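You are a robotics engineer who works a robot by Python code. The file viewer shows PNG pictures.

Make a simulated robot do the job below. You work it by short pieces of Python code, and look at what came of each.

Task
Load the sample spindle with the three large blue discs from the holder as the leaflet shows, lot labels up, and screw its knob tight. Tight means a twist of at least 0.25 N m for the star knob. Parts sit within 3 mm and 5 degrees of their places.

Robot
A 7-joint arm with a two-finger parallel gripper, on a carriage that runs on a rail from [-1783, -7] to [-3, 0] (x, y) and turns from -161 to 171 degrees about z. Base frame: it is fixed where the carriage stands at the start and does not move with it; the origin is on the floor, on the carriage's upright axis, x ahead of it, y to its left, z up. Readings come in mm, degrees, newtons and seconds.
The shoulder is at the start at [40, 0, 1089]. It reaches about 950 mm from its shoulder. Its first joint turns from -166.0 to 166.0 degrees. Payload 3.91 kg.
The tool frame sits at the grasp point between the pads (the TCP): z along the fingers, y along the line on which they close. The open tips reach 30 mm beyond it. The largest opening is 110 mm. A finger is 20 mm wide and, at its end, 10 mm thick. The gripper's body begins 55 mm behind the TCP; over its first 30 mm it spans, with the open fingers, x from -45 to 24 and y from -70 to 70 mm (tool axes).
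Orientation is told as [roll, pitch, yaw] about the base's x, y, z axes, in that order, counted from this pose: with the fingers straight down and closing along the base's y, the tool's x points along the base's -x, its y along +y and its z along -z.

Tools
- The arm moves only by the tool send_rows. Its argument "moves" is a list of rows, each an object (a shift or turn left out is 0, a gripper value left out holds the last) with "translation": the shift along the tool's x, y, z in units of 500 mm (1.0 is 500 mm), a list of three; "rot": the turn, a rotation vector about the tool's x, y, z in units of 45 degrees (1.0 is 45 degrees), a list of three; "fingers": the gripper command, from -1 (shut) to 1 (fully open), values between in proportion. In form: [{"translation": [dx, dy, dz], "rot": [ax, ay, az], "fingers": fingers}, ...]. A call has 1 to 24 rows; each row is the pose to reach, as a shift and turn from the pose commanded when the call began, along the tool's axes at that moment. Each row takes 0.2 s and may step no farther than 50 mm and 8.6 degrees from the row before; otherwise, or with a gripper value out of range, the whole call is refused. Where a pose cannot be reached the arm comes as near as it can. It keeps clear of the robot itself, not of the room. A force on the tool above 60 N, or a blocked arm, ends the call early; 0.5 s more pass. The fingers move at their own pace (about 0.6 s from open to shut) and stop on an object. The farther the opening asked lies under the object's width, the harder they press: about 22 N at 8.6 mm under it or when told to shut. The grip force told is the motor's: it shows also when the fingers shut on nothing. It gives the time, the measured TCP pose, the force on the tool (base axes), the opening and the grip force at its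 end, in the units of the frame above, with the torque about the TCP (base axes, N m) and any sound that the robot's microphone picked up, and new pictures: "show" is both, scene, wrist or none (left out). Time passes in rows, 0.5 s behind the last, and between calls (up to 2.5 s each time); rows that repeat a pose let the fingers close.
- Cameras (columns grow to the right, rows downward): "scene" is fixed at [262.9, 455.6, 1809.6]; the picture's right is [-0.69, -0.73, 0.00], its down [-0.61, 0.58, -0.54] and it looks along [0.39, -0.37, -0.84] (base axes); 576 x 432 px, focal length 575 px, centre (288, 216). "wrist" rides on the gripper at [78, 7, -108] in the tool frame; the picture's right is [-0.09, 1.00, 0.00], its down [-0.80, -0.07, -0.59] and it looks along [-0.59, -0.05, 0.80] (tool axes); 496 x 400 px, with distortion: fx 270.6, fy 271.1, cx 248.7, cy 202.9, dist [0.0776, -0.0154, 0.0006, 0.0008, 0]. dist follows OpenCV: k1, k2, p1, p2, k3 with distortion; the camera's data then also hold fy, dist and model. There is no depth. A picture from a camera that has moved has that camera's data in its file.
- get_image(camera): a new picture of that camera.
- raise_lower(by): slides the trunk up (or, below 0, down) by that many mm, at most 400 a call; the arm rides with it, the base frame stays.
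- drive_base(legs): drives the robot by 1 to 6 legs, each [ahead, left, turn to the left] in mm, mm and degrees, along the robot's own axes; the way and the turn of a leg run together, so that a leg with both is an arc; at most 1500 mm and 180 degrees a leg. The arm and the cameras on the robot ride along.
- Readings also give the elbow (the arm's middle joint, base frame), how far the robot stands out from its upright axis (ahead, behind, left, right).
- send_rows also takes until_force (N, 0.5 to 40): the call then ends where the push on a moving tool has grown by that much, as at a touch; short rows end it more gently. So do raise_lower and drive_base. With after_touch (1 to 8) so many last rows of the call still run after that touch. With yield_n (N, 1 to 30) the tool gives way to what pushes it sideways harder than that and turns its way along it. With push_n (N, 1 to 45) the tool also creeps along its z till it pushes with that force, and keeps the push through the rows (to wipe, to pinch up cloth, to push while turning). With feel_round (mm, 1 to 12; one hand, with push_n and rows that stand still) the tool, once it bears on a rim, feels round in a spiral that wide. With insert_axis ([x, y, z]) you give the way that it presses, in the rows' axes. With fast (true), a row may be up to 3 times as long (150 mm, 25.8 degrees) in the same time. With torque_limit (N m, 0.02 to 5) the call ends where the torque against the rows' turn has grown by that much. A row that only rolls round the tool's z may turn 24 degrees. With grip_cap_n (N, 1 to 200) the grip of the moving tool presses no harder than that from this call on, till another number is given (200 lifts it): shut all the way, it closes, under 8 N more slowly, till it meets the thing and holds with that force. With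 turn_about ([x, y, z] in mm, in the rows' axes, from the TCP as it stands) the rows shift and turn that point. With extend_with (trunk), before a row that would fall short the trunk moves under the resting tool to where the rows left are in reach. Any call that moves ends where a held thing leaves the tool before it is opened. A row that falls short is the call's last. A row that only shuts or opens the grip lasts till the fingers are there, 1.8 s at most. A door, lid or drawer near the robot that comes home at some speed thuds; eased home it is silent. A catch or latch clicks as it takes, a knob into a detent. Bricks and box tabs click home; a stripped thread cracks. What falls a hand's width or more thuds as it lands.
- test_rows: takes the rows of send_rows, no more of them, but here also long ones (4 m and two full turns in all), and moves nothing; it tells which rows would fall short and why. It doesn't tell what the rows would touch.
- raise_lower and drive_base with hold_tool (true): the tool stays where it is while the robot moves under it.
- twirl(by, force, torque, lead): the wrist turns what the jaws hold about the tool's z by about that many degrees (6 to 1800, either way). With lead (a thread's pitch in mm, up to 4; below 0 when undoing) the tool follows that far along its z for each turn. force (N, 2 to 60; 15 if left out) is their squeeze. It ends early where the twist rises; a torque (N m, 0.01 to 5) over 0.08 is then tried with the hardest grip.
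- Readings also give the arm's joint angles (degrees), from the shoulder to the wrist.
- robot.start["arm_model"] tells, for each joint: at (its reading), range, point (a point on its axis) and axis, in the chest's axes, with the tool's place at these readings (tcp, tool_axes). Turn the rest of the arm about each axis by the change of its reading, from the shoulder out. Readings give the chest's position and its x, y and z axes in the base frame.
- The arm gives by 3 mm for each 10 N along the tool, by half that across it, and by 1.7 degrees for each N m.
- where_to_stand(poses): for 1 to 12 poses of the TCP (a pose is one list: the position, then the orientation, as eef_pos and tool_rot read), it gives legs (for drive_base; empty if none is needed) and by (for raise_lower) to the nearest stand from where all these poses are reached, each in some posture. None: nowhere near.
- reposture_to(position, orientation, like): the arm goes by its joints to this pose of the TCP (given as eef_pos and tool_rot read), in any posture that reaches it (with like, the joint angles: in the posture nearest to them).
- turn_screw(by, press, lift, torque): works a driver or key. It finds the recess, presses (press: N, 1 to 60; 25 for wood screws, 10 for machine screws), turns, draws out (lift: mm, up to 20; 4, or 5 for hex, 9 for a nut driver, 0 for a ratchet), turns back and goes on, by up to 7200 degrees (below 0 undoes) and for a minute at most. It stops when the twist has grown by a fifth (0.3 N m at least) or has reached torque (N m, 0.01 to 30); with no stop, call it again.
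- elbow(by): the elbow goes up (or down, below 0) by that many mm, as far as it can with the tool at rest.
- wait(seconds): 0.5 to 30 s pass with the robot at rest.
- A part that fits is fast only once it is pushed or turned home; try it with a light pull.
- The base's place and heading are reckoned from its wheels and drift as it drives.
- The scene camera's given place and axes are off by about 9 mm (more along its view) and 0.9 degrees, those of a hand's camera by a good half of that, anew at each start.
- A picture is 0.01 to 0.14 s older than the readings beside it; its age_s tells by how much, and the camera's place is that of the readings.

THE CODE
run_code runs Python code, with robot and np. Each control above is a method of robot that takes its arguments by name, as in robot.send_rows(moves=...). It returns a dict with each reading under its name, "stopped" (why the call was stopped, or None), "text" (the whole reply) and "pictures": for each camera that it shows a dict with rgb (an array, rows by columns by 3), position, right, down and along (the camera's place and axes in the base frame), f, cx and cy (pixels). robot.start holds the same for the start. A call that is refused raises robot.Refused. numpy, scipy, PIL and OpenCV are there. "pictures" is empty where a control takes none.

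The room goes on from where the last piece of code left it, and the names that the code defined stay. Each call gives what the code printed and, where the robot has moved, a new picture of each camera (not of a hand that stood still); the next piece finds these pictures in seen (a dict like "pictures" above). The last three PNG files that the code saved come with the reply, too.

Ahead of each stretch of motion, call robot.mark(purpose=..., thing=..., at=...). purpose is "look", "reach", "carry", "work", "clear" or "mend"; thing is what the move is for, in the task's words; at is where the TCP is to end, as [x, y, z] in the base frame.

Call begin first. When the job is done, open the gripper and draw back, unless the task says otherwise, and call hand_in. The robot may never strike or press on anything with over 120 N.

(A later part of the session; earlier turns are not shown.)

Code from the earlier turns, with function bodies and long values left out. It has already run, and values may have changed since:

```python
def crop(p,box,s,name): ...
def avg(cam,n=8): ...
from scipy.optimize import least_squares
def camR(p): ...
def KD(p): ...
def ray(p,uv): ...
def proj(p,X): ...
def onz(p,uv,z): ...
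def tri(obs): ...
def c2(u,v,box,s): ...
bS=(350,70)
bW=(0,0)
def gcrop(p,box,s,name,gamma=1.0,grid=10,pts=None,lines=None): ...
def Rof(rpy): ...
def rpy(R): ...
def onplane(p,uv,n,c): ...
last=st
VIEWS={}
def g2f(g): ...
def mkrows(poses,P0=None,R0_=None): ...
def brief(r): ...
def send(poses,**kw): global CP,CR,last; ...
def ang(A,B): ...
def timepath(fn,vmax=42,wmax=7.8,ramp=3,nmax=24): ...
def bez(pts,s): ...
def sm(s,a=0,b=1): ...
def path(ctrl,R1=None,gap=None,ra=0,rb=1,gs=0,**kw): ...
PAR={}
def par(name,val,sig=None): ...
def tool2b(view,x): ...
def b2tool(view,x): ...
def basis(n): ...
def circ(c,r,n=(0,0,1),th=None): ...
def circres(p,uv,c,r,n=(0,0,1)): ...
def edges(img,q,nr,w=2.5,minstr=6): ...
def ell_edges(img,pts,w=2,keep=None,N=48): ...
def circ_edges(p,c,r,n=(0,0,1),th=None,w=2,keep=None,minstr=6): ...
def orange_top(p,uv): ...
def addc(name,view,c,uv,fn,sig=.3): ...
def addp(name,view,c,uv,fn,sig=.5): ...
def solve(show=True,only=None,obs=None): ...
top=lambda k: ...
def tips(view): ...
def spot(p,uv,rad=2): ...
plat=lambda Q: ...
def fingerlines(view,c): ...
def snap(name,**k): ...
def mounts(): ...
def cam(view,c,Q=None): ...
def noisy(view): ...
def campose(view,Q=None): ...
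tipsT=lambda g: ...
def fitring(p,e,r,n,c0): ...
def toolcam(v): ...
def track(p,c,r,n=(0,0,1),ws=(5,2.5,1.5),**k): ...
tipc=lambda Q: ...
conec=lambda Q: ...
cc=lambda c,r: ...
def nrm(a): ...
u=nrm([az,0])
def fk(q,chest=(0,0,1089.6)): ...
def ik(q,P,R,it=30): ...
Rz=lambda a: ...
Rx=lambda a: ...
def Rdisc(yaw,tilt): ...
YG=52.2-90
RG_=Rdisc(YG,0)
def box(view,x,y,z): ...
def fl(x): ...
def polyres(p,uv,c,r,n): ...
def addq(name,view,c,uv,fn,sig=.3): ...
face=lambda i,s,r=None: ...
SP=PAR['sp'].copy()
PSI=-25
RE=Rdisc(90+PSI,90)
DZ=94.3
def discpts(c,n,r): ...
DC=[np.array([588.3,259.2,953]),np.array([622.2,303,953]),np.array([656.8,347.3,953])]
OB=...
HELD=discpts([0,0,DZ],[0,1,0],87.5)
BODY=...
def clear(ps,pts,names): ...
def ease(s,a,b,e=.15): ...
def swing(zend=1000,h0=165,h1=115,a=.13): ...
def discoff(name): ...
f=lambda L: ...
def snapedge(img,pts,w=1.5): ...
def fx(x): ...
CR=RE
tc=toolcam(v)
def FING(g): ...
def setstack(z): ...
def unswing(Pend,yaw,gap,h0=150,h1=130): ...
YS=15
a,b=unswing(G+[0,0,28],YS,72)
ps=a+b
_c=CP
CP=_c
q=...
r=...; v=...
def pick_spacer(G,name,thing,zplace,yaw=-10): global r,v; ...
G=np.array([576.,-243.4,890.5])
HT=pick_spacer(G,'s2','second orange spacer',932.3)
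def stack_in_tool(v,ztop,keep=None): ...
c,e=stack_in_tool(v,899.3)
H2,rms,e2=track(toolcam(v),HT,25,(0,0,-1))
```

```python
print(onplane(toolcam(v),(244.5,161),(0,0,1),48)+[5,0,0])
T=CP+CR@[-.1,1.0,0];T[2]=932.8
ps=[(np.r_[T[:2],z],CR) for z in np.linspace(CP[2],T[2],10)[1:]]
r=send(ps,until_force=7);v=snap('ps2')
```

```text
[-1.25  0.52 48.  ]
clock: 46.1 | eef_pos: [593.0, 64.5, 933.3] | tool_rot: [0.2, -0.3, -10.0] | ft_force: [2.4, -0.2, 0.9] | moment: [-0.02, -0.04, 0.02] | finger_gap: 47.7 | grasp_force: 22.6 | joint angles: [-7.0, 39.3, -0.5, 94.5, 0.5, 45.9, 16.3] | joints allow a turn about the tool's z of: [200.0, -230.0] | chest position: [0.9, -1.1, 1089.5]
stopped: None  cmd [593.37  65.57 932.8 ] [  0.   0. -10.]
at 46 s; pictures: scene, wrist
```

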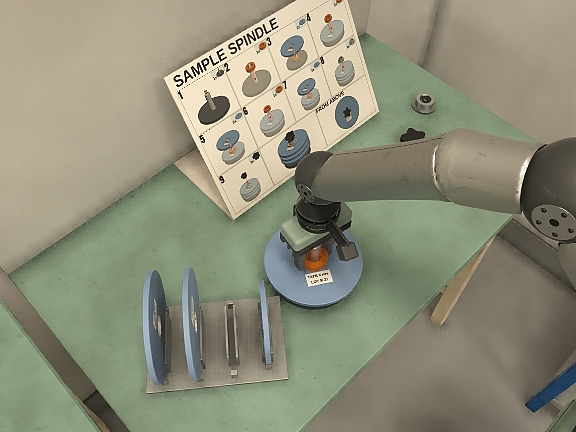

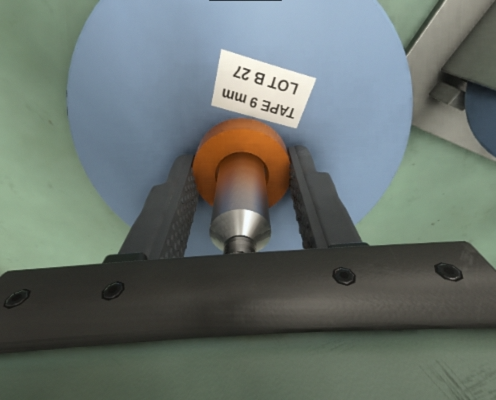

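```python
stack_in_tool(v,899.3)
def to_disc(i,thing0,thing1,name):
    global r,v
    up=np.r_[CP[:2],1015.]
    robot.mark(purpose='clear',thing=thing0,at=fl(up))
    r=send([(CP.copy(),CR,64)]+path([up],ramp=2))
    G=np.r_[DC[i][:2],1047.3];H_=G+[0,0,38]
    robot.mark(purpose='reach',thing=thing1,at=fl(G))
    ps=path([up+[0,10,85],H_+[0,-60,40],H_],RG_,gap=36,gs=.2,ramp=2)
    print(clear(ps,FING(40),['small','d1','d2']))
    r=send(ps);v=snap(name)
    cw=cam(name,'W');E=[circ_edges(cw,DC[i]+s*4.3*u,87,u,th=np.arange(-50,25,3),w=4,minstr=4) for s in(-1,1)]
    def fx(x):
        n=nrm([52.2+x[1],0]);return np.concatenate([polyres(cw,e,DC[i]+(x[0]+s*x[2])*n,87,n) for e,s in zip(E,(-1,1))])
    s=least_squares(fx,[0,0,4.3],loss='soft_l1',f_scale=.3);print('disc shift,turn,half',s.x,'hand',(campose(name)[0]-CP)@u)
    gcrop(v['W'],(100,0,400,270),4,'a.png',.8,lines=[proj(cw,circ(DC[i]+s*4.3*u,87,u)) for s in(-1,1)])
    return G
G=to_disc(1,'second orange spacer','second large blue disc','hd1')
```

```text
disc top in tool [ 1.06 -0.36 33.84] expected [ 0.43 -1.25 33.5 ] rms 0.36318134109045347 12
clock: 47.7 | eef_pos: [594.6, 65.5, 1014.5] | tool_rot: [-0.3, 0.1, -10.0] | ft_force: [-0.2, -1.0, -0.3] | moment: [-0.02, -0.01, 0.0] | finger_gap: 63.7 | grasp_force: 0.1 | joint angles: [-7.4, 32.7, -0.8, 91.3, 0.2, 56.1, 16.7] | joints allow a turn about the tool's z of: [200.0, -230.0] | chest position: [0.7, -1.0, 1089.5]
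stopped: None  cmd [ 593.37   65.57 1015.  ] [  0.   0. -10.]
{'small': 75.9, 'd1': 23.6, 'd2': 30.4, 'table': 131.8}
clock: 49.9 | eef_pos: [623.2, 302.6, 1084.5] | tool_rot: [0.0, 0.2, -37.9] | ft_force: [-0.3, -0.6, 0.3] | moment: [0.0, 0.02, 0.03] | finger_gap: 35.9 | grasp_force: 0.0 | joint angles: [-29.3, 45.2, -3.9, 57.3, 3.0, 77.5, 63.8] | joints allow a turn about the tool's z of: [120.0, -260.0] | chest position: [0.7, -1.1, 1089.5]
stopped: None  cmd [ 622.2  303.  1085.3] [  0.    0.  -37.8]
disc shift,turn,half [ 0.98 -0.19  3.98] hand -0.7705346558615277
at 50 s; pictures: scene, wrist, a.png
```

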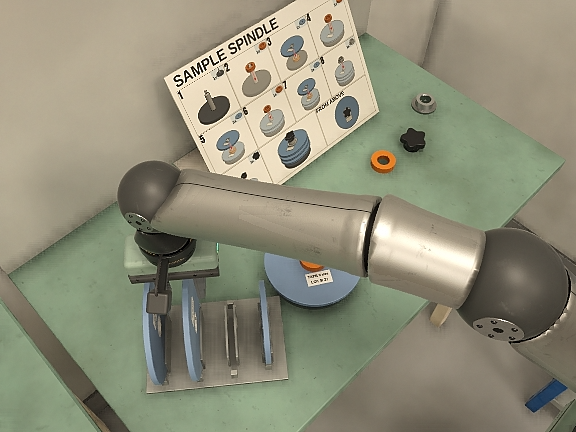

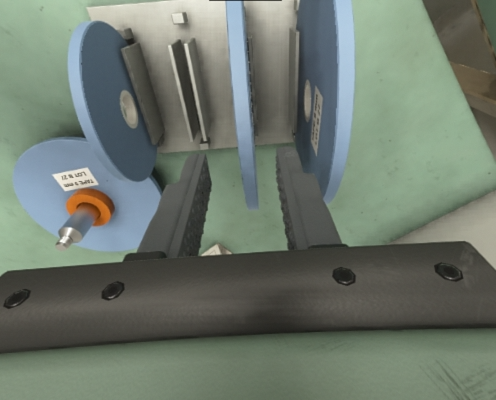

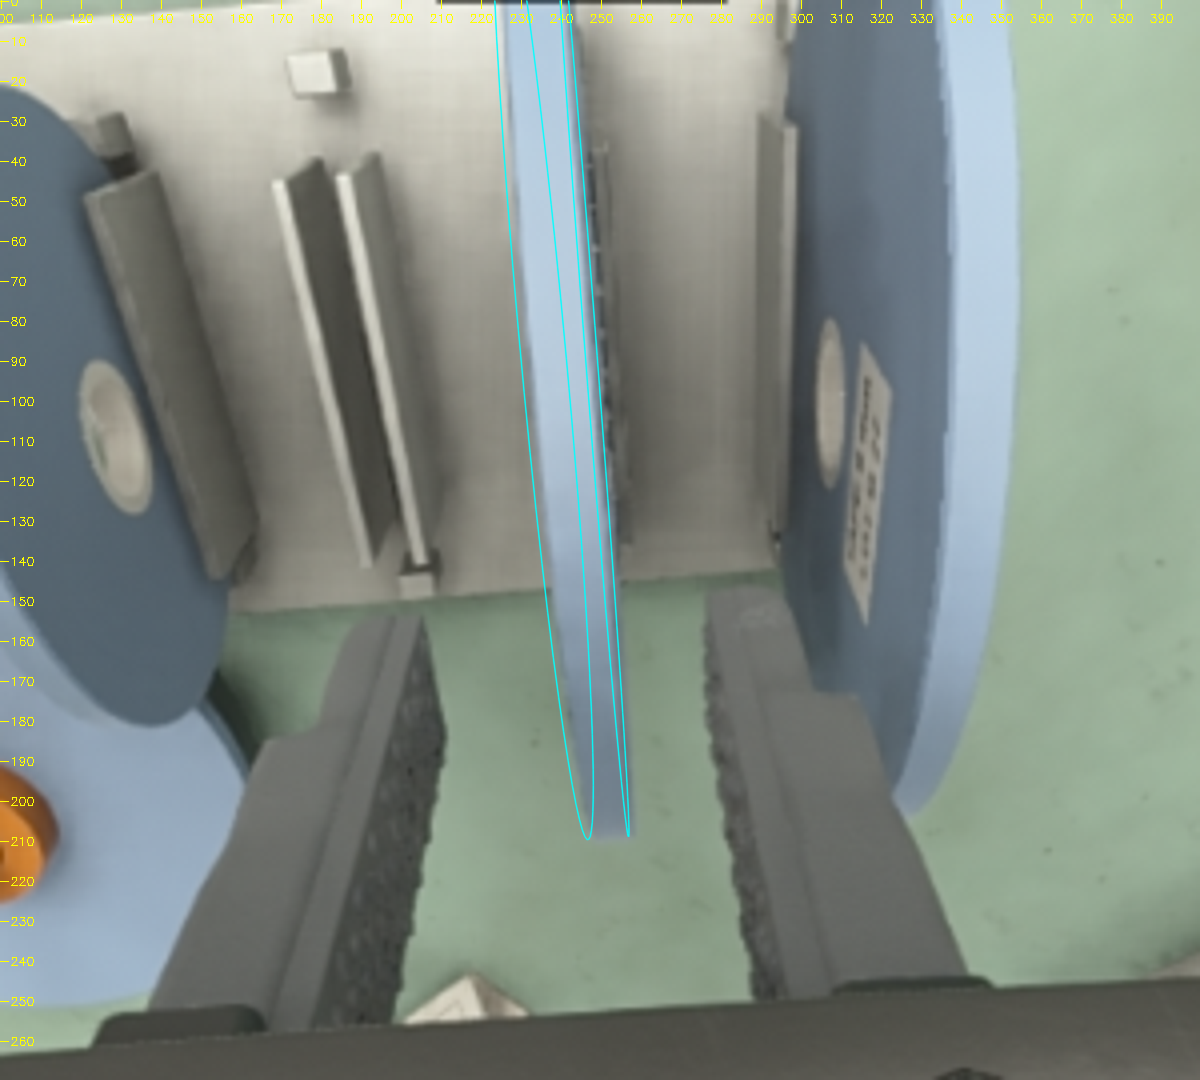

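```python
TXY=np.array([507.7,104.6])
def fetch_disc(G,thing,name,obs,zplace):
    global r,v
    r=send(path([G],RG_,vmax=20,ramp=1)+[(G,RG_,0)]);v=snap('g'+name)
    assert 5<r['finger_gap']<11 and r['grasp_force']>15 and not r['stopped']
    robot.mark(purpose='carry',thing=thing,at=fl([*TXY,zplace]))
    r=send(path([G+[0,0,70]],RG_,vmax=28,ramp=2));v=snap('l'+name)
    assert 5<r['finger_gap']<11 and not r['stopped']
    ps=swing(zend=996,h0=165,h1=130);cl=clear(ps,HELD,obs);cb=clear(ps,BODY,obs);print(len(ps),cl,cb)
    t=robot.test_rows(moves=mkrows(ps))['text'];print(t)
    assert min(cl.values())>20 and t.startswith('every')
    r=send(ps);v=snap('a'+name)
    return discoff('a'+name)
cxy=fetch_disc(G+.5*u,'second large blue disc','d1',['small','d2','shaft','leaf'],921.5)
tc=toolcam(v)
gcrop(v['W'],(130,0,430,270),4,'b.png',.8,lines=[proj(tc,circ([0,s*4.5,DZ],87.3,(0,1,0))) for s in(1,-1)]+[proj(tc,circ([-.8,996-917.1,95.6],25,(0,1,0))),proj(tc,circ([-.8,996-902.3,95.6],86.6,(0,1,0)))]);
```

```text
clock: 51.3 | eef_pos: [622.8, 303.4, 1046.9] | tool_rot: [0.2, 0.2, -37.8] | ft_force: [1.5, 1.0, 0.2] | moment: [0.06, -0.05, 0.01] | finger_gap: 8.8 | grasp_force: 22.3 | joint angles: [-29.4, 46.5, -3.8, 61.1, 3.2, 72.3, 63.6] | joints allow a turn about the tool's z of: [120.0, -260.0] | chest position: [0.8, -1.0, 1089.5]
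stopped: None  cmd [ 622.51  303.39 1047.3 ] [  0.    0.  -37.8]
clock: 52.8 | eef_pos: [621.6, 302.2, 1116.8] | tool_rot: [0.1, 0.2, -38.0] | ft_force: [0.1, 0.2, -2.7] | moment: [0.02, -0.01, -0.04] | finger_gap: 8.8 | grasp_force: 21.8 | joint angles: [-29.3, 44.8, -4.0, 53.1, 3.0, 82.1, 63.9] | joints allow a turn about the tool's z of: [120.0, -250.0] | chest position: [1.0, -0.9, 1089.5]
stopped: None  cmd [ 622.51  303.39 1117.3 ] [  0.    0.  -37.8]
21 {'small': 37.8, 'd2': 55.7, 'shaft': 22.5, 'leaf': 149.1, 'table': 83.0} {'small': 66.9, 'd2': 136.8, 'shaft': 149.3, 'leaf': 311.2, 'table': 83.5}
would fall short: row 5, 6, 7, 8 (row 5: joint 6 at its end (1 is at the shoulder); short by 4.0 mm and 6.0 degrees; another posture of the arm reaches the last pose; with extend_with the robot looks for a place from which the rows are in reach)
Traceback (most recent call last):
  File "code35", line 15, in <module>
    cxy=fetch_disc(G+.5*u,'second large blue disc','d1',['small','d2','shaft','leaf'],921.5)
  File "code35", line 12, in fetch_disc
    assert min(cl.values())>20 and t.startswith('every')
           ^^^^^^^^^^^^^^^^^^^^^^^^^^^^^^^^^^^^^^^^^^^^^
AssertionError
at 53 s; pictures: scene, wrist
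```

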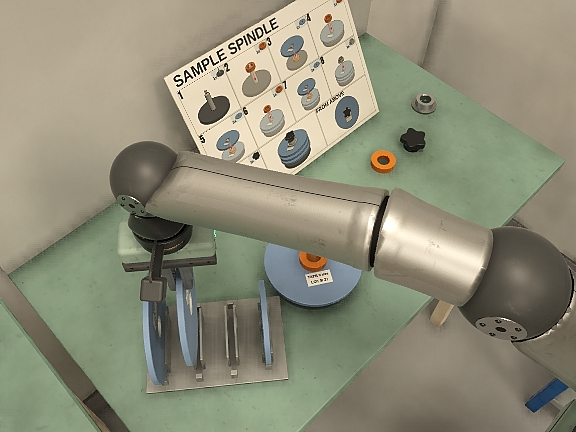

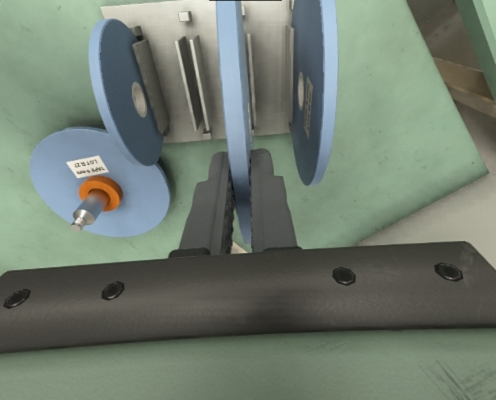

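```python
def swing(zend=996,c1=(0,0,165),c2_=(0,10,130),a=.13):
    C0=CP+DZ*CR[:,2];C1=np.r_[SP,zend]
    def fn(s):
        k=ease(s,a,.97,.12);R=Rdisc(YG+(90+PSI-YG)*k,90*k)
        return (bez([C0,C0+c1,C1+c2_,C1],s)-DZ*R[:,2],R)
    return timepath(fn,vmax=46,wmax=8.,ramp=2)
def qs(ps):
    q=last['joint angles'];L=[]
    for p in ps: q=ik(q,p[0],p[1]);L.append(q)
    return np.array(L)
def best_swing(obs):
    for k in(30,50,70,90,110,130,150):
        ps=swing(c1=(-k*.75,-k*.65,160),c2_=(-10,10,128),a=.15)
        q6=qs(ps)[:,5].max();cl=clear(ps,HELD,obs);print(k,len(ps),round(q6),cl)
        if q6<107 and min(cl.values())>20 and len(ps)<=24 and robot.test_rows(moves=mkrows(ps))['text'].startswith('every'): return ps
ps=best_swing(['small','d2','shaft','leaf'])
def show_side(z,ztop):
    tc=toolcam(v)
    gcrop(v['W'],(130,0,430,270),4,'b.png',.8,lines=[proj(tc,circ([0,s*4.5,DZ],87.3,(0,1,0))) for s in(1,-1)]+[proj(tc,circ([-.8,z-ztop-14.8,95.6],25,(0,1,0))),proj(tc,circ([-.8,z-ztop,95.6],86.6,(0,1,0)))])
if ps:
    r=send(ps);v=snap('ad1');cxy=discoff('ad1');show_side(996,902.3)
```

```text
30 21 115 {'small': 37.8, 'd2': 56.6, 'shaft': 22.5, 'leaf': 149.1, 'table': 82.9}
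50 22 112 {'small': 36.1, 'd2': 57.0, 'shaft': 22.5, 'leaf': 149.1, 'table': 82.6}
70 22 109 {'small': 32.8, 'd2': 57.5, 'shaft': 22.5, 'leaf': 149.1, 'table': 82.4}
90 22 107 {'small': 29.6, 'd2': 57.9, 'shaft': 22.5, 'leaf': 149.1, 'table': 82.2}
clock: 57.6 | eef_pos: [506.2, 104.4, 995.3] | tool_rot: [-89.6, 0.2, 65.1] | ft_force: [0.4, 0.2, -1.8] | moment: [0.08, 0.16, 0.0] | finger_gap: 8.8 | grasp_force: 22.0 | joint angles: [-51.8, 42.7, -18.7, 135.3, -117.1, 76.8, 92.5] | joints allow a turn about the tool's z of: [90.0, -350.0] | chest position: [0.8, -1.0, 1089.5]
stopped: None  cmd [507.27 104.27 996.  ] [-90.   0.  65.]
hand says [591.72  64.18 994.89] scene says [589.95  64.71  16.43  85.96] 999.9448543290398 rms 0.42734913971270116 shaft [592.73  64.42]
at 58 s; pictures: scene, wrist, b.png
```

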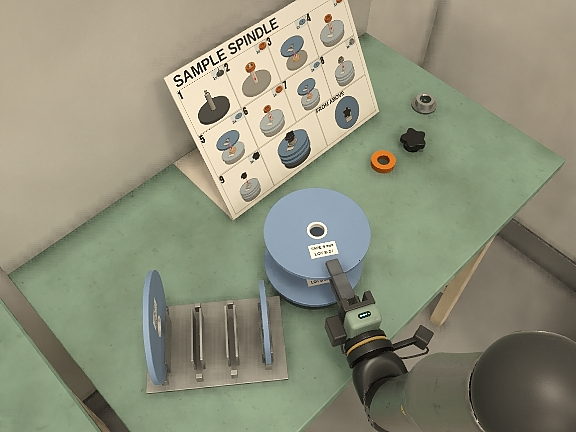

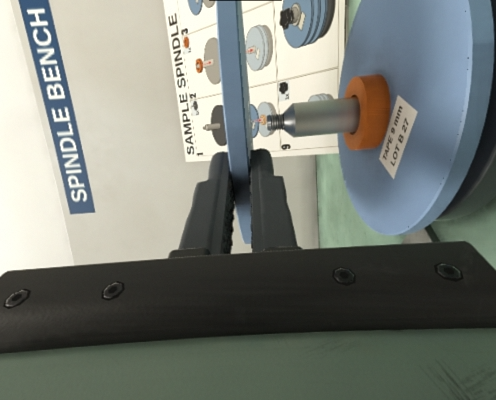

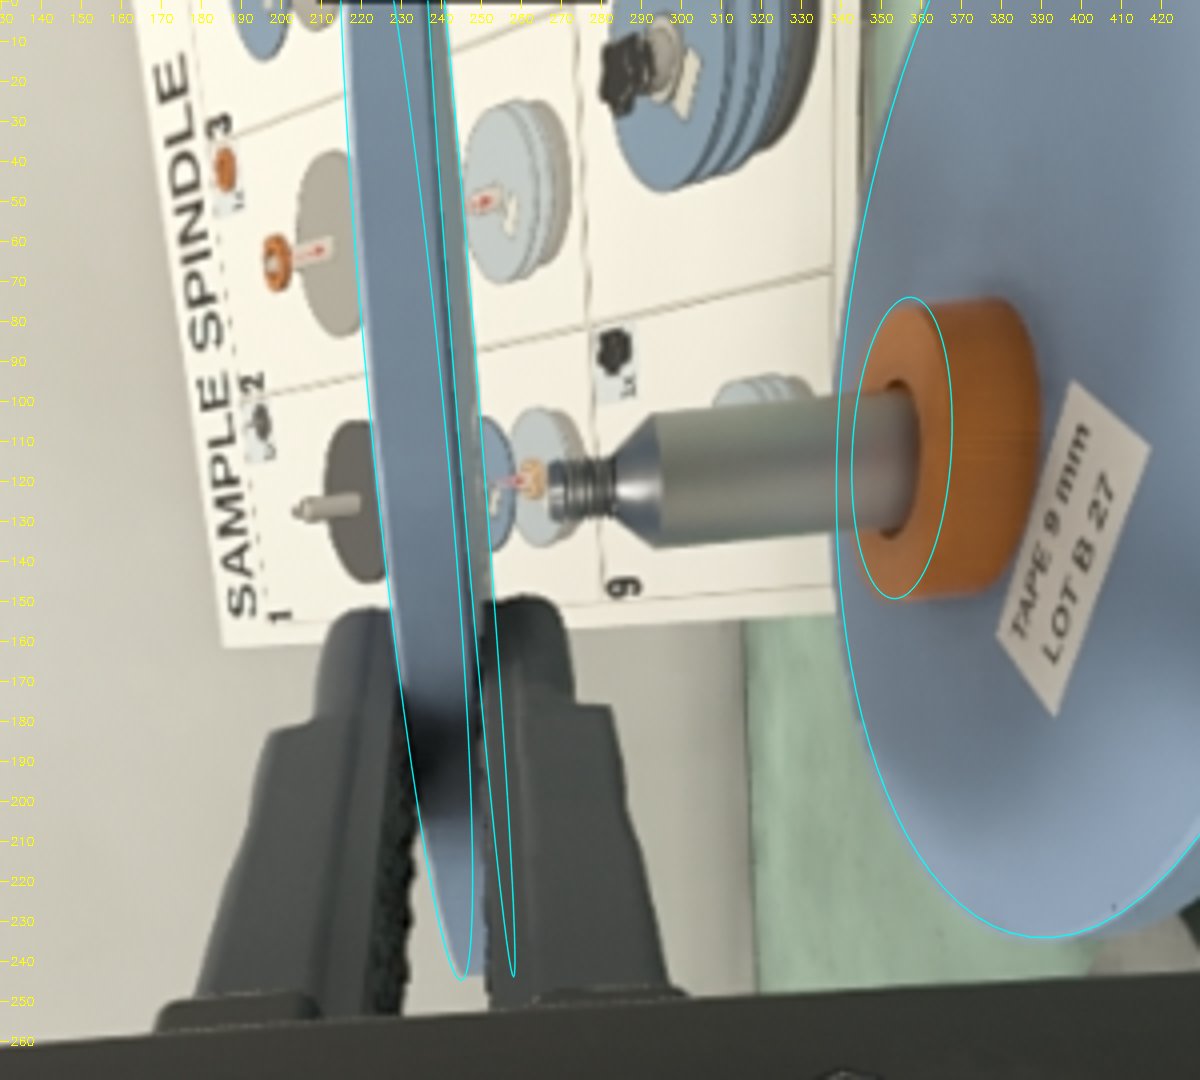

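```python
def hubxy(name):
    v=VIEWS[name];cs=cam(name,'S');z=v['C'][0][2]+4.5-3;cxy=SP.copy()
    for w in(3,1.5):
        e1=circ_edges(cs,np.r_[cxy,z],16.8,th=np.arange(0,360,10),w=min(w,2),minstr=15)
        s=least_squares(lambda x:circres(cs,e1,np.r_[x[:2],z],x[2]),[*cxy,16.5],loss='soft_l1',f_scale=.2);cxy=s.x[:2]
    print(name,s.x,v['C'][0]);return cxy
h0=hubxy('ad0');h1_=hubxy('ad1')
d=h0-h1_;print(d);assert np.linalg.norm(d)<2
T=np.r_[TXY+.6*d,921.]
ps=[(np.r_[T[:2],z],RE) for z in np.linspace(CP[2],T[2],9)[1:]]
r=send(ps,until_force=9);v=snap('pd1');show_side(CP[2],902.3)
```

```text
ad0 [593.58  63.18  15.9 ] [ 507.27  104.27 1000.  ]
ad1 [593.03  64.16  15.22] [507.27 104.27 996.  ]
[ 0.55 -0.99]
clock: 61.0 | eef_pos: [507.2, 104.6, 920.5] | tool_rot: [-90.0, 0.1, 65.4] | ft_force: [1.4, 1.7, -2.0] | moment: [0.05, 0.13, 0.22] | finger_gap: 8.8 | grasp_force: 22.0 | joint angles: [-49.8, 56.0, -16.0, 130.4, -116.1, 80.4, 100.5] | joints allow a turn about the tool's z of: [90.0, -360.0] | chest position: [1.0, -0.9, 1089.5]
stopped: None  cmd [508.03 104.01 921.  ] [-90.   0.  65.]
at 61 s; pictures: scene, wrist, b.png
```

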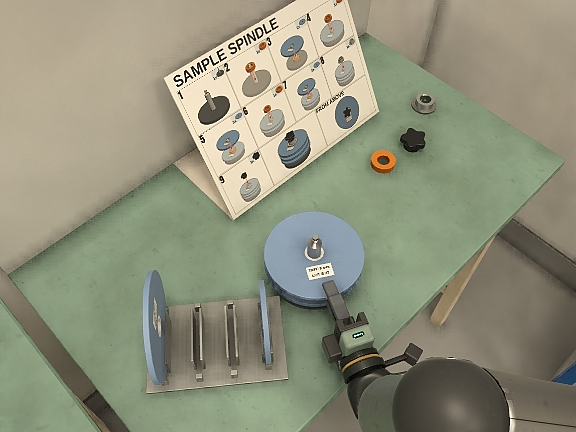

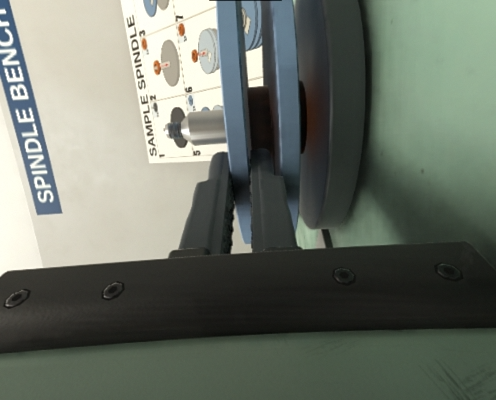

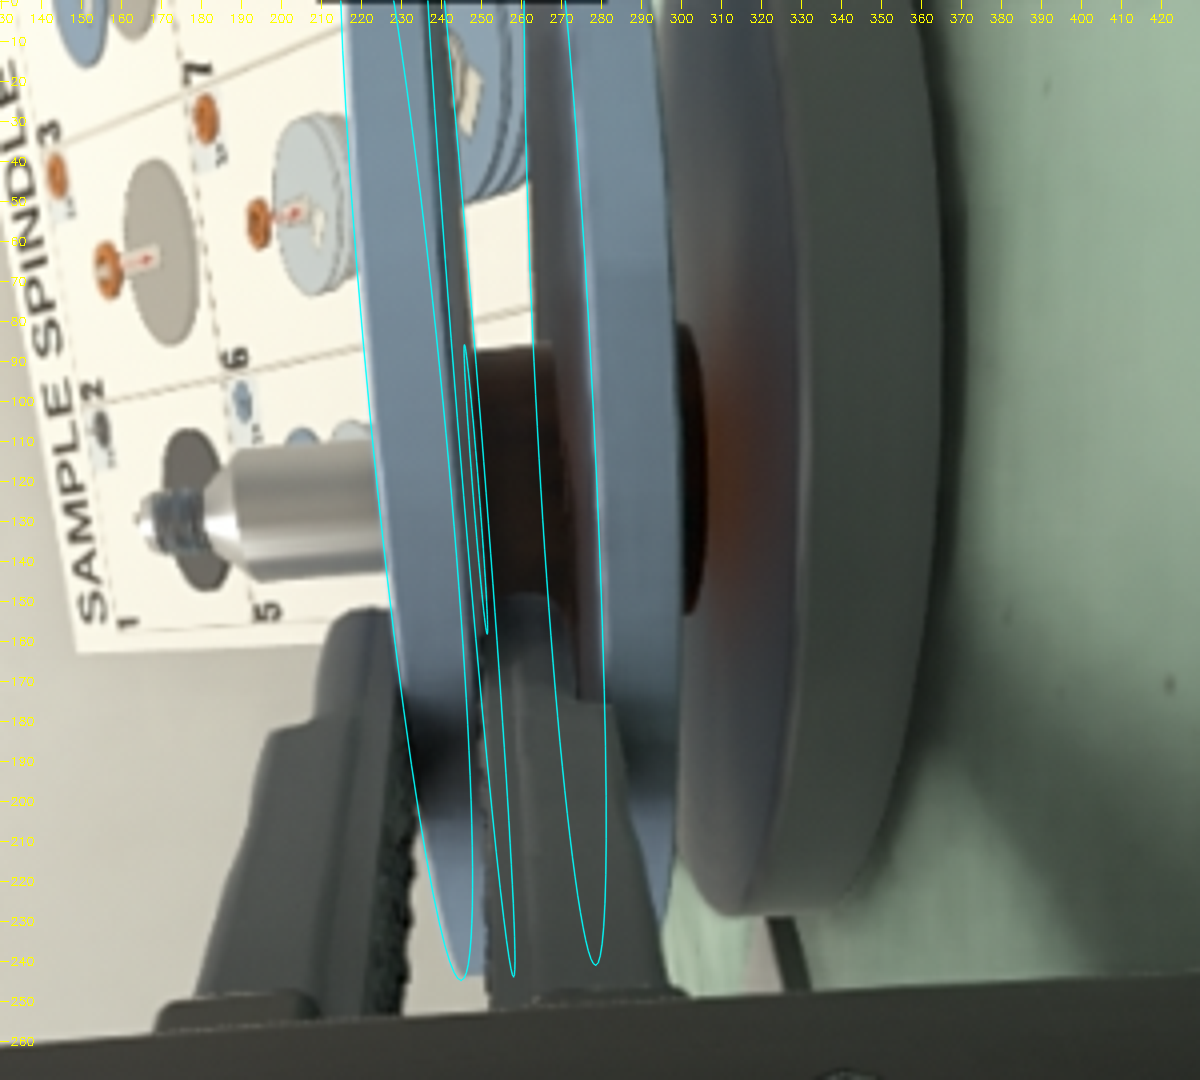

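```python
print('knob',tri([(cam('start','S'),c2(378,405,bS,6)),(cam('start','W'),c2(504,669,bW,3))]))
print('collar',tri([(cam('start','S'),c2(452,175,bS,6)),(cam('start','W'),(125.5,244.3))]))
G=np.r_[PAR['s3']+[.8,0],890.5]
a,b=unswing(G+[0,0,28],YS,66)
robot.mark(purpose='clear',thing='second large blue disc',at=fl(a[-1][0]))
r=send([(CP.copy(),RE,13)])
assert r['grasp_force']<3 and 11.5<r['finger_gap']<16.5
r=send(a);v=snap('wd1')
gcrop(v['W'],(130,0,430,270),4,'b.png',.8);
```

```text
knob (array([ 660.73, -302.05,  878.56]), [np.float64(0.6852146344142303), np.float64(0.6852146344142246)])
collar (array([ 713.44, -408.95,  877.57]), [np.float64(0.914193806554314), np.float64(0.9141938065544285)])
clock: 61.6 | eef_pos: [507.7, 104.1, 920.2] | tool_rot: [-90.0, 0.0, 64.8] | ft_force: [0.1, -0.1, 0.1] | mean force: [0.11, 0.86, -0.19] | moment: [-0.03, 0.05, -0.03] | finger_gap: 13.0 | grasp_force: 0.0 | joint angles: [-49.8, 55.9, -15.9, 130.2, -115.5, 80.1, 100.0] | joints allow a turn about the tool's z of: [90.0, -360.0] | chest position: [0.8, -1.0, 1089.5]
stopped: None  cmd [508.03 104.01 921.  ] [-90.   0.  65.]
clock: 62.6 | eef_pos: [474.0, 120.0, 921.3] | tool_rot: [-90.0, 0.0, 64.8] | ft_force: [0.0, 0.4, -0.1] | moment: [0.02, 0.04, -0.02] | finger_gap: 13.0 | grasp_force: 0.0 | joint angles: [-52.8, 55.2, -13.0, 132.9, -110.9, 82.5, 100.7] | joints allow a turn about the tool's z of: [90.0, -280.0] | chest position: [0.8, -1.0, 1089.5]
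stopped: None  cmd [475.4  119.22 921.  ] [-90.   0.  65.]
at 63 s; pictures: scene, wrist, b.png
```

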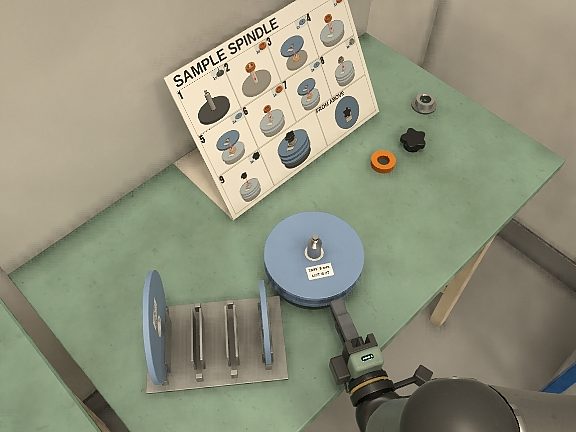

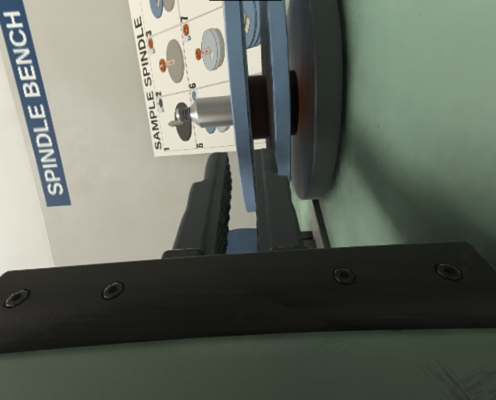

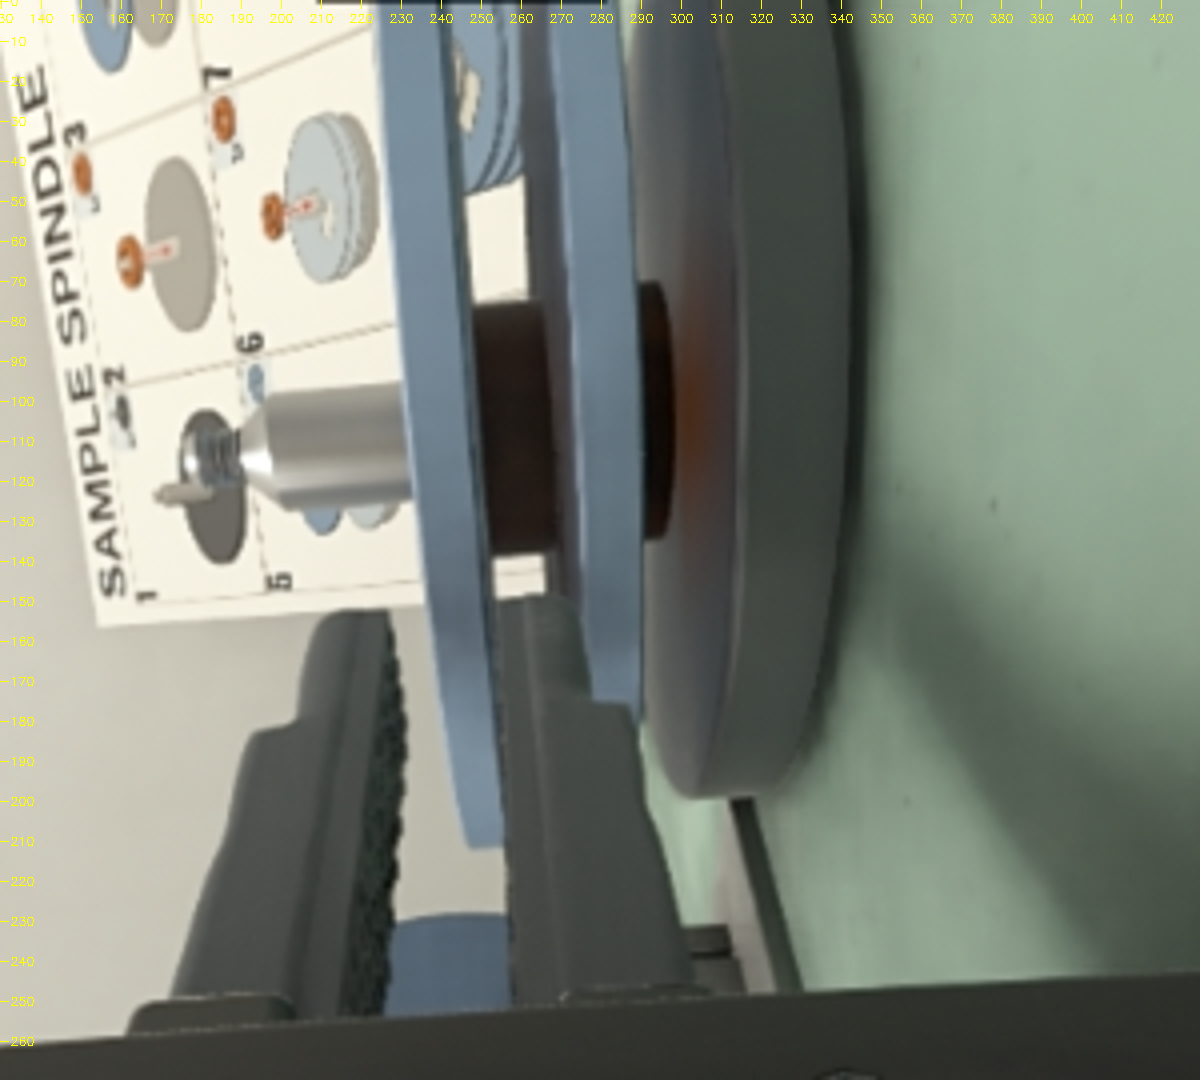

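```python
setstack(926)
cl=clear(b,FING(30),['stack','shaft','leaf']);print(cl,clear(b,BODY,['stack','shaft','leaf']))
t=robot.test_rows(moves=mkrows(b))['text'];print(t);assert t.startswith('every') and min(cl.values())>10
robot.mark(purpose='reach',thing='third orange spacer',at=fl(G))
r=send(b);v=snap('hs3')
cw=cam('hs3','W');c,rms,e=track(cw,np.r_[PAR['s3'],872],25);print(c,rms,campose('hs3')[0])
print(track(toolcam(v),np.array([0,0,46.5]),25,(0,0,-1))[:2])
gcrop(v['W'],(0,60,330,270),4.5,'a.png',.7,pts=e);
```

```text
{'stack': 14.0, 'shaft': 80.9, 'leaf': 91.9, 'table': 31.0} {'stack': 94.7, 'shaft': 97.1, 'leaf': 102.6, 'table': 13.1}
every row is in reach
clock: 66.4 | eef_pos: [668.3, -217.8, 916.5] | tool_rot: [0.2, 0.2, 15.0] | ft_force: [0.0, -0.2, 0.0] | moment: [0.01, 0.0, 0.03] | finger_gap: 65.5 | grasp_force: 0.1 | joint angles: [21.6, 56.0, 4.6, 64.4, -4.4, 60.0, -31.6] | joints allow a turn about the tool's z of: [230.0, -160.0] | chest position: [0.8, -1.0, 1089.5]
stopped: None  cmd [ 668.44 -217.63  918.5 ] [ 0.  0. 15.]
[ 669.51 -217.49  872.35] 0.1699021439573974 [ 668.89 -218.16  918.03]
(array([-0.89,  0.41, 45.56]), np.float64(0.18898176664195973))
at 66 s; pictures: scene, wrist, a.png
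```

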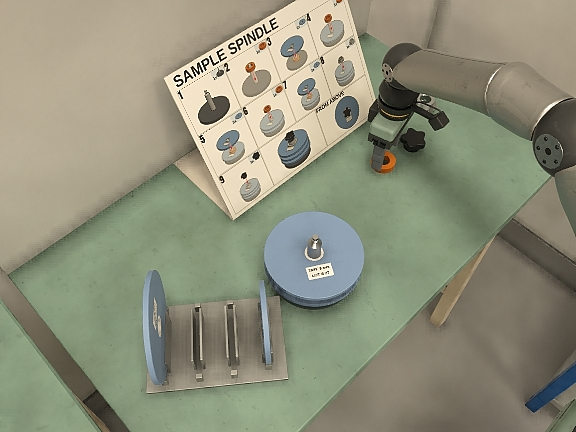

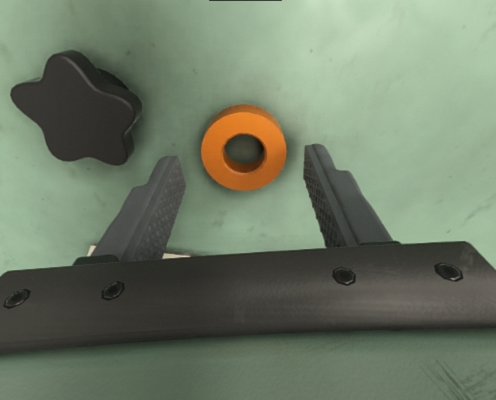

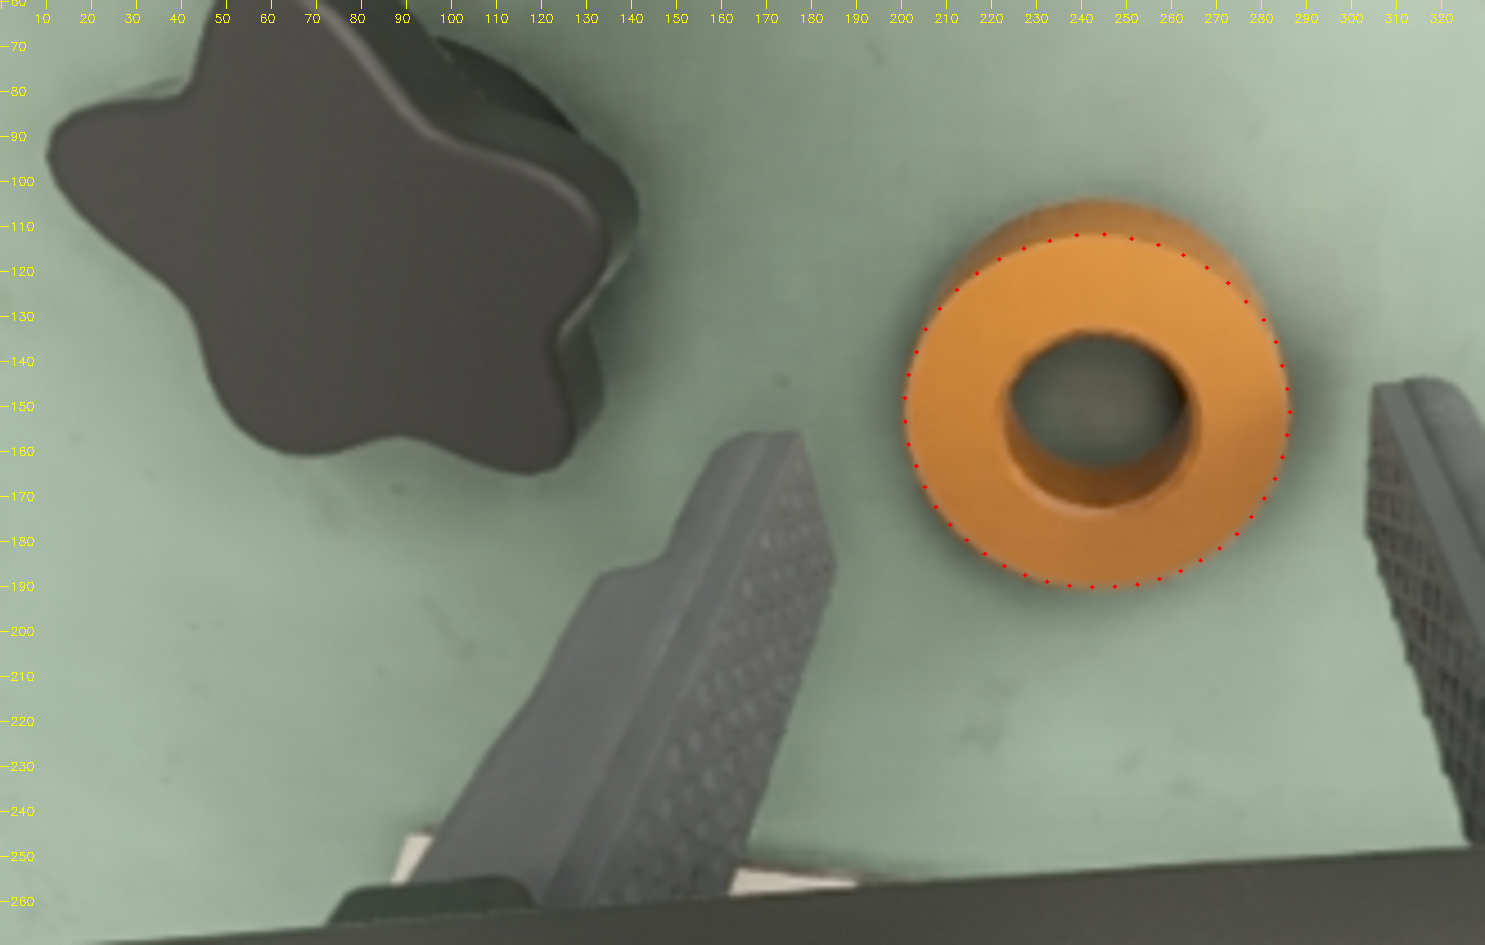

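```python
G=CP+CR@[-.8,.4,27.]
HT=pick_spacer(G,'s3','third orange spacer',956.)
c,e=stack_in_tool(v,922.6)
H2,rms,e2=track(toolcam(v),HT,25,(0,0,-1));print(H2,rms)
gcrop(v['W'],(100,0,390,260),4.5,'a.png',1,pts=np.r_[e,e2]);
```

```text
clock: 68.3 | eef_pos: [669.1, -217.3, 891.3] | tool_rot: [-0.1, 0.1, 15.0] | ft_force: [-0.3, 0.5, 0.4] | moment: [0.01, 0.01, -0.01] | finger_gap: 47.7 | grasp_force: 22.0 | joint angles: [21.4, 58.2, 4.5, 64.4, -4.6, 57.6, -31.5] | joints allow a turn about the tool's z of: [230.0, -160.0] | chest position: [0.8, -1.0, 1089.5]
stopped: None  cmd [ 669.11 -217.04  891.5 ] [ 0.  0. 15.]
held [ 0.66 -0.29 20.1 ] 0.3124877690757565
clock: 71.2 | eef_pos: [593.1, 64.6, 1023.3] | tool_rot: [0.1, 0.0, -9.9] | ft_force: [0.2, 0.0, -0.6] | moment: [-0.02, -0.02, 0.02] | finger_gap: 47.7 | grasp_force: 21.9 | joint angles: [-5.5, 32.1, 1.4, 90.8, -0.7, 57.1, 17.0] | joints allow a turn about the tool's z of: [200.0, -230.0] | chest position: [0.8, -1.0, 1089.5]
stopped: None  cmd [ 593.43   64.59 1023.  ] [  0.   0. -10.]
disc top in tool [  0.54   0.16 100.91] expected [  0.66  -0.29 100.4 ] rms 0.4124062524912198 17
[ 0.6  -0.26 20.34] 0.42847505655045337
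at 71 s; pictures: scene, wrist, a.png
```

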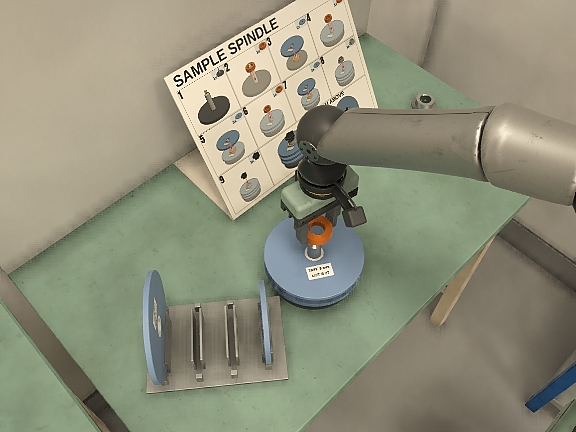

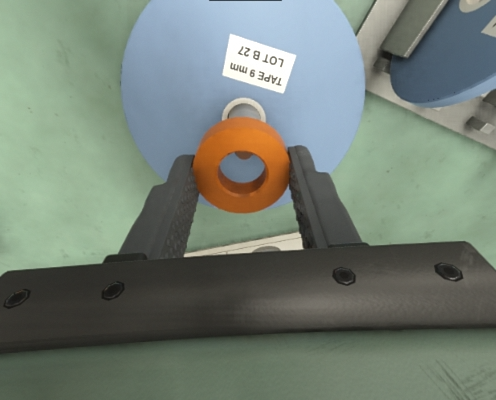

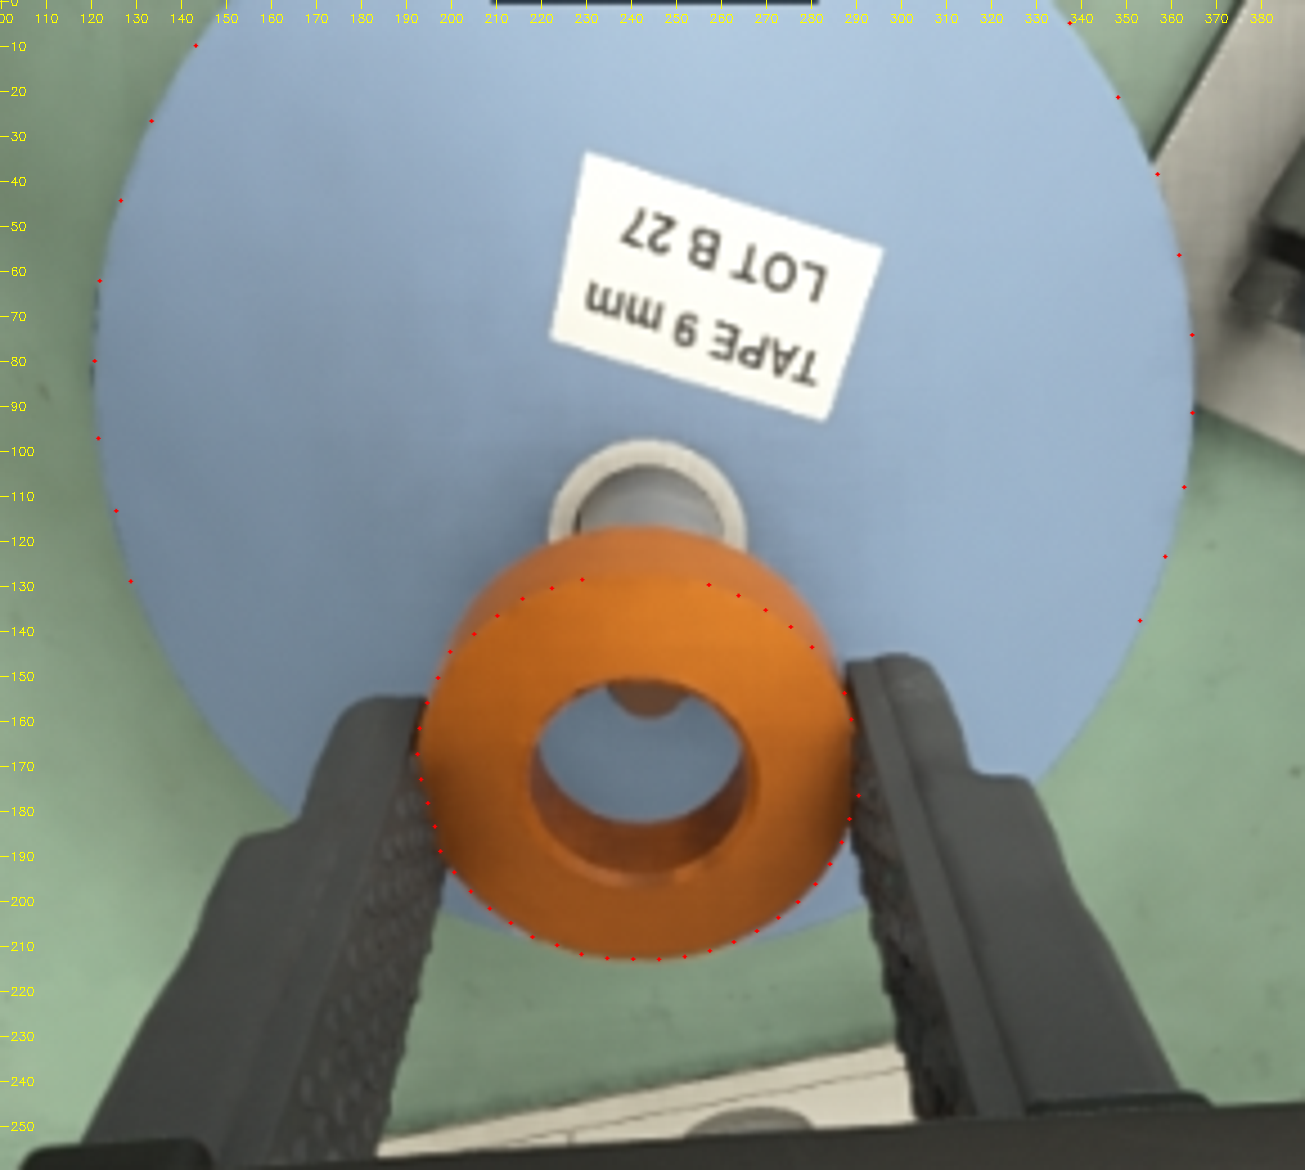

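```python
T=CP+CR@[-.6,.5,0];T[2]=956.1
ps=[(np.r_[T[:2],z],CR) for z in np.linspace(CP[2],T[2],8)[1:]]
r=send(ps,until_force=7);v=snap('ps3');stack_in_tool(v,922.6)
gcrop(v['W'],(170,100,320,260),7,'a.png',.8);
```

```text
clock: 74.2 | eef_pos: [595.6, 64.8, 955.2] | tool_rot: [0.1, 0.1, -9.9] | ft_force: [-0.4, -0.3, -0.3] | moment: [0.0, 0.01, 0.01] | finger_gap: 47.7 | grasp_force: 21.9 | joint angles: [-5.7, 37.5, 1.3, 93.5, -0.8, 49.0, 17.1] | joints allow a turn about the tool's z of: [200.0, -230.0] | chest position: [0.9, -1.0, 1089.5]
stopped: None  cmd [594.11  64.98 956.1 ] [  0.   0. -10.]
disc top in tool [ 0.97 -0.58 33.59] expected [ 1.26 -0.79 33.5 ] rms 0.1378188136271596 12
at 74 s; pictures: scene, wrist, a.png
```

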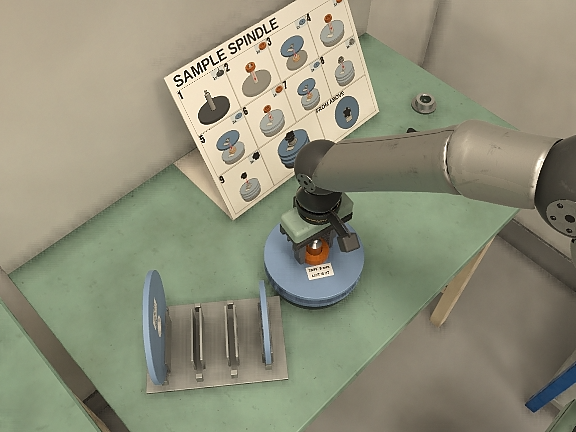

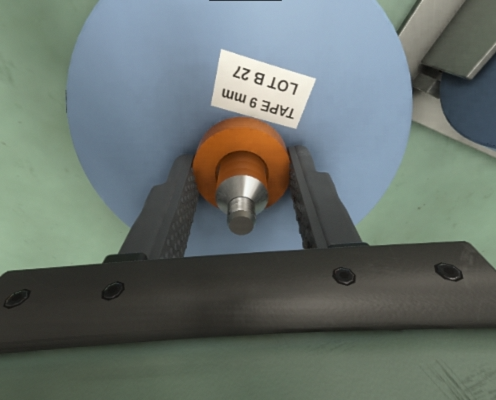

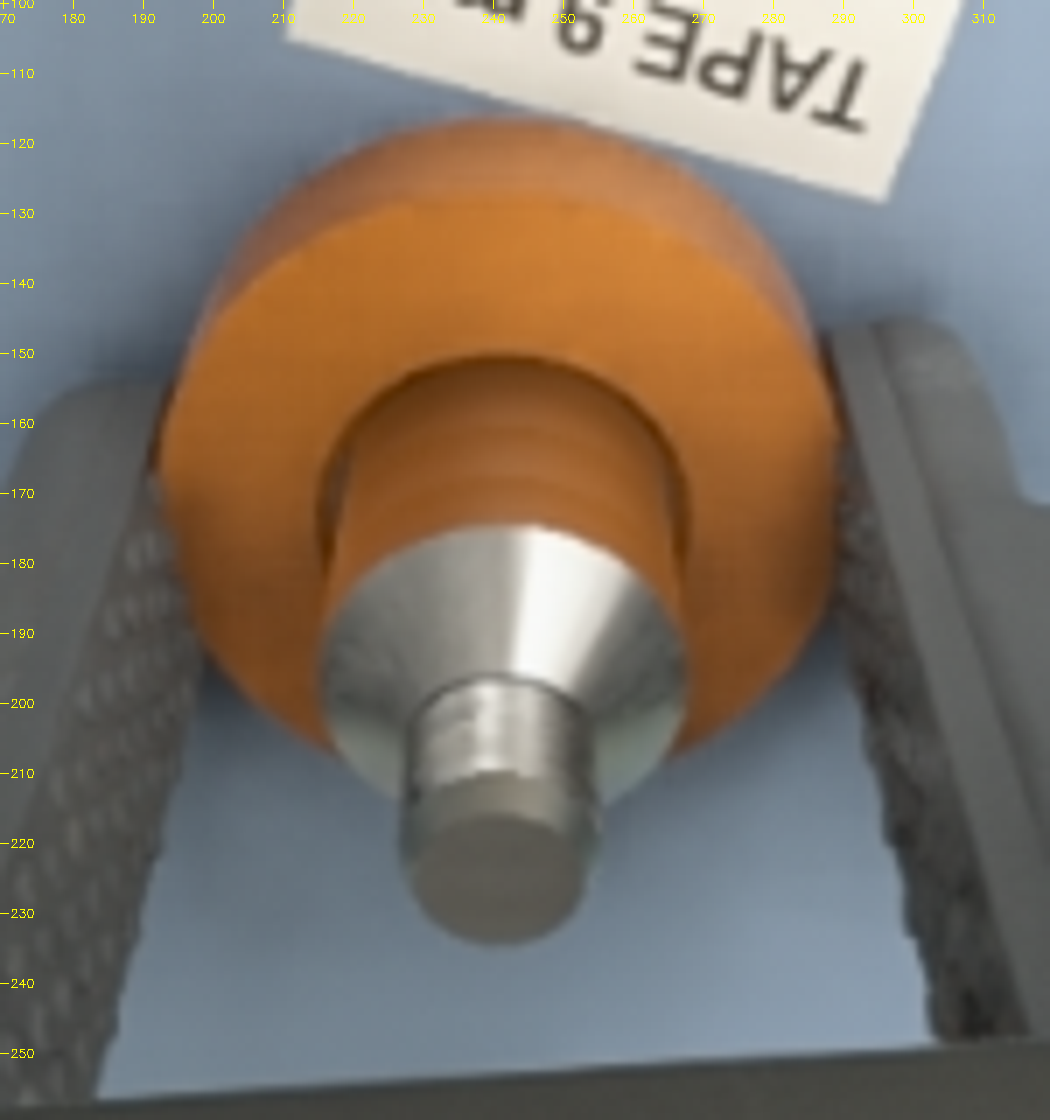

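```python
OB['d1']=np.array([[0,0,0.]])
G=to_disc(2,'third orange spacer','third large blue disc','hd2')
```

```text
clock: 75.8 | eef_pos: [594.0, 64.6, 1014.5] | tool_rot: [0.1, 0.0, -9.9] | ft_force: [0.6, -0.7, -0.5] | moment: [0.0, 0.01, -0.03] | finger_gap: 63.7 | grasp_force: 0.0 | joint angles: [-5.7, 32.8, 1.3, 91.1, -0.7, 56.1, 17.0] | joints allow a turn about the tool's z of: [200.0, -230.0] | chest position: [0.7, -1.0, 1089.5]
stopped: None  cmd [ 594.11   64.98 1015.  ] [  0.   0. -10.]
{'small': 73.8, 'd1': 1147.0, 'd2': 23.4, 'table': 131.8}
clock: 78.3 | eef_pos: [656.7, 345.5, 1085.9] | tool_rot: [-0.3, 0.0, -37.8] | ft_force: [-0.3, 0.0, 0.1] | moment: [0.03, -0.01, 0.01] | finger_gap: 36.0 | grasp_force: 0.1 | joint angles: [-30.0, 60.4, -2.4, 28.4, 1.8, 91.5, 66.7] | joints allow a turn about the tool's z of: [110.0, -250.0] | chest position: [0.6, -1.1, 1089.5]
stopped: None  cmd [ 656.8  347.3 1085.3] [  0.    0.  -37.8]
disc shift,turn,half [ 0.51 -0.23  3.93] hand -1.2170299986178024
at 78 s; pictures: scene, wrist, a.png
```

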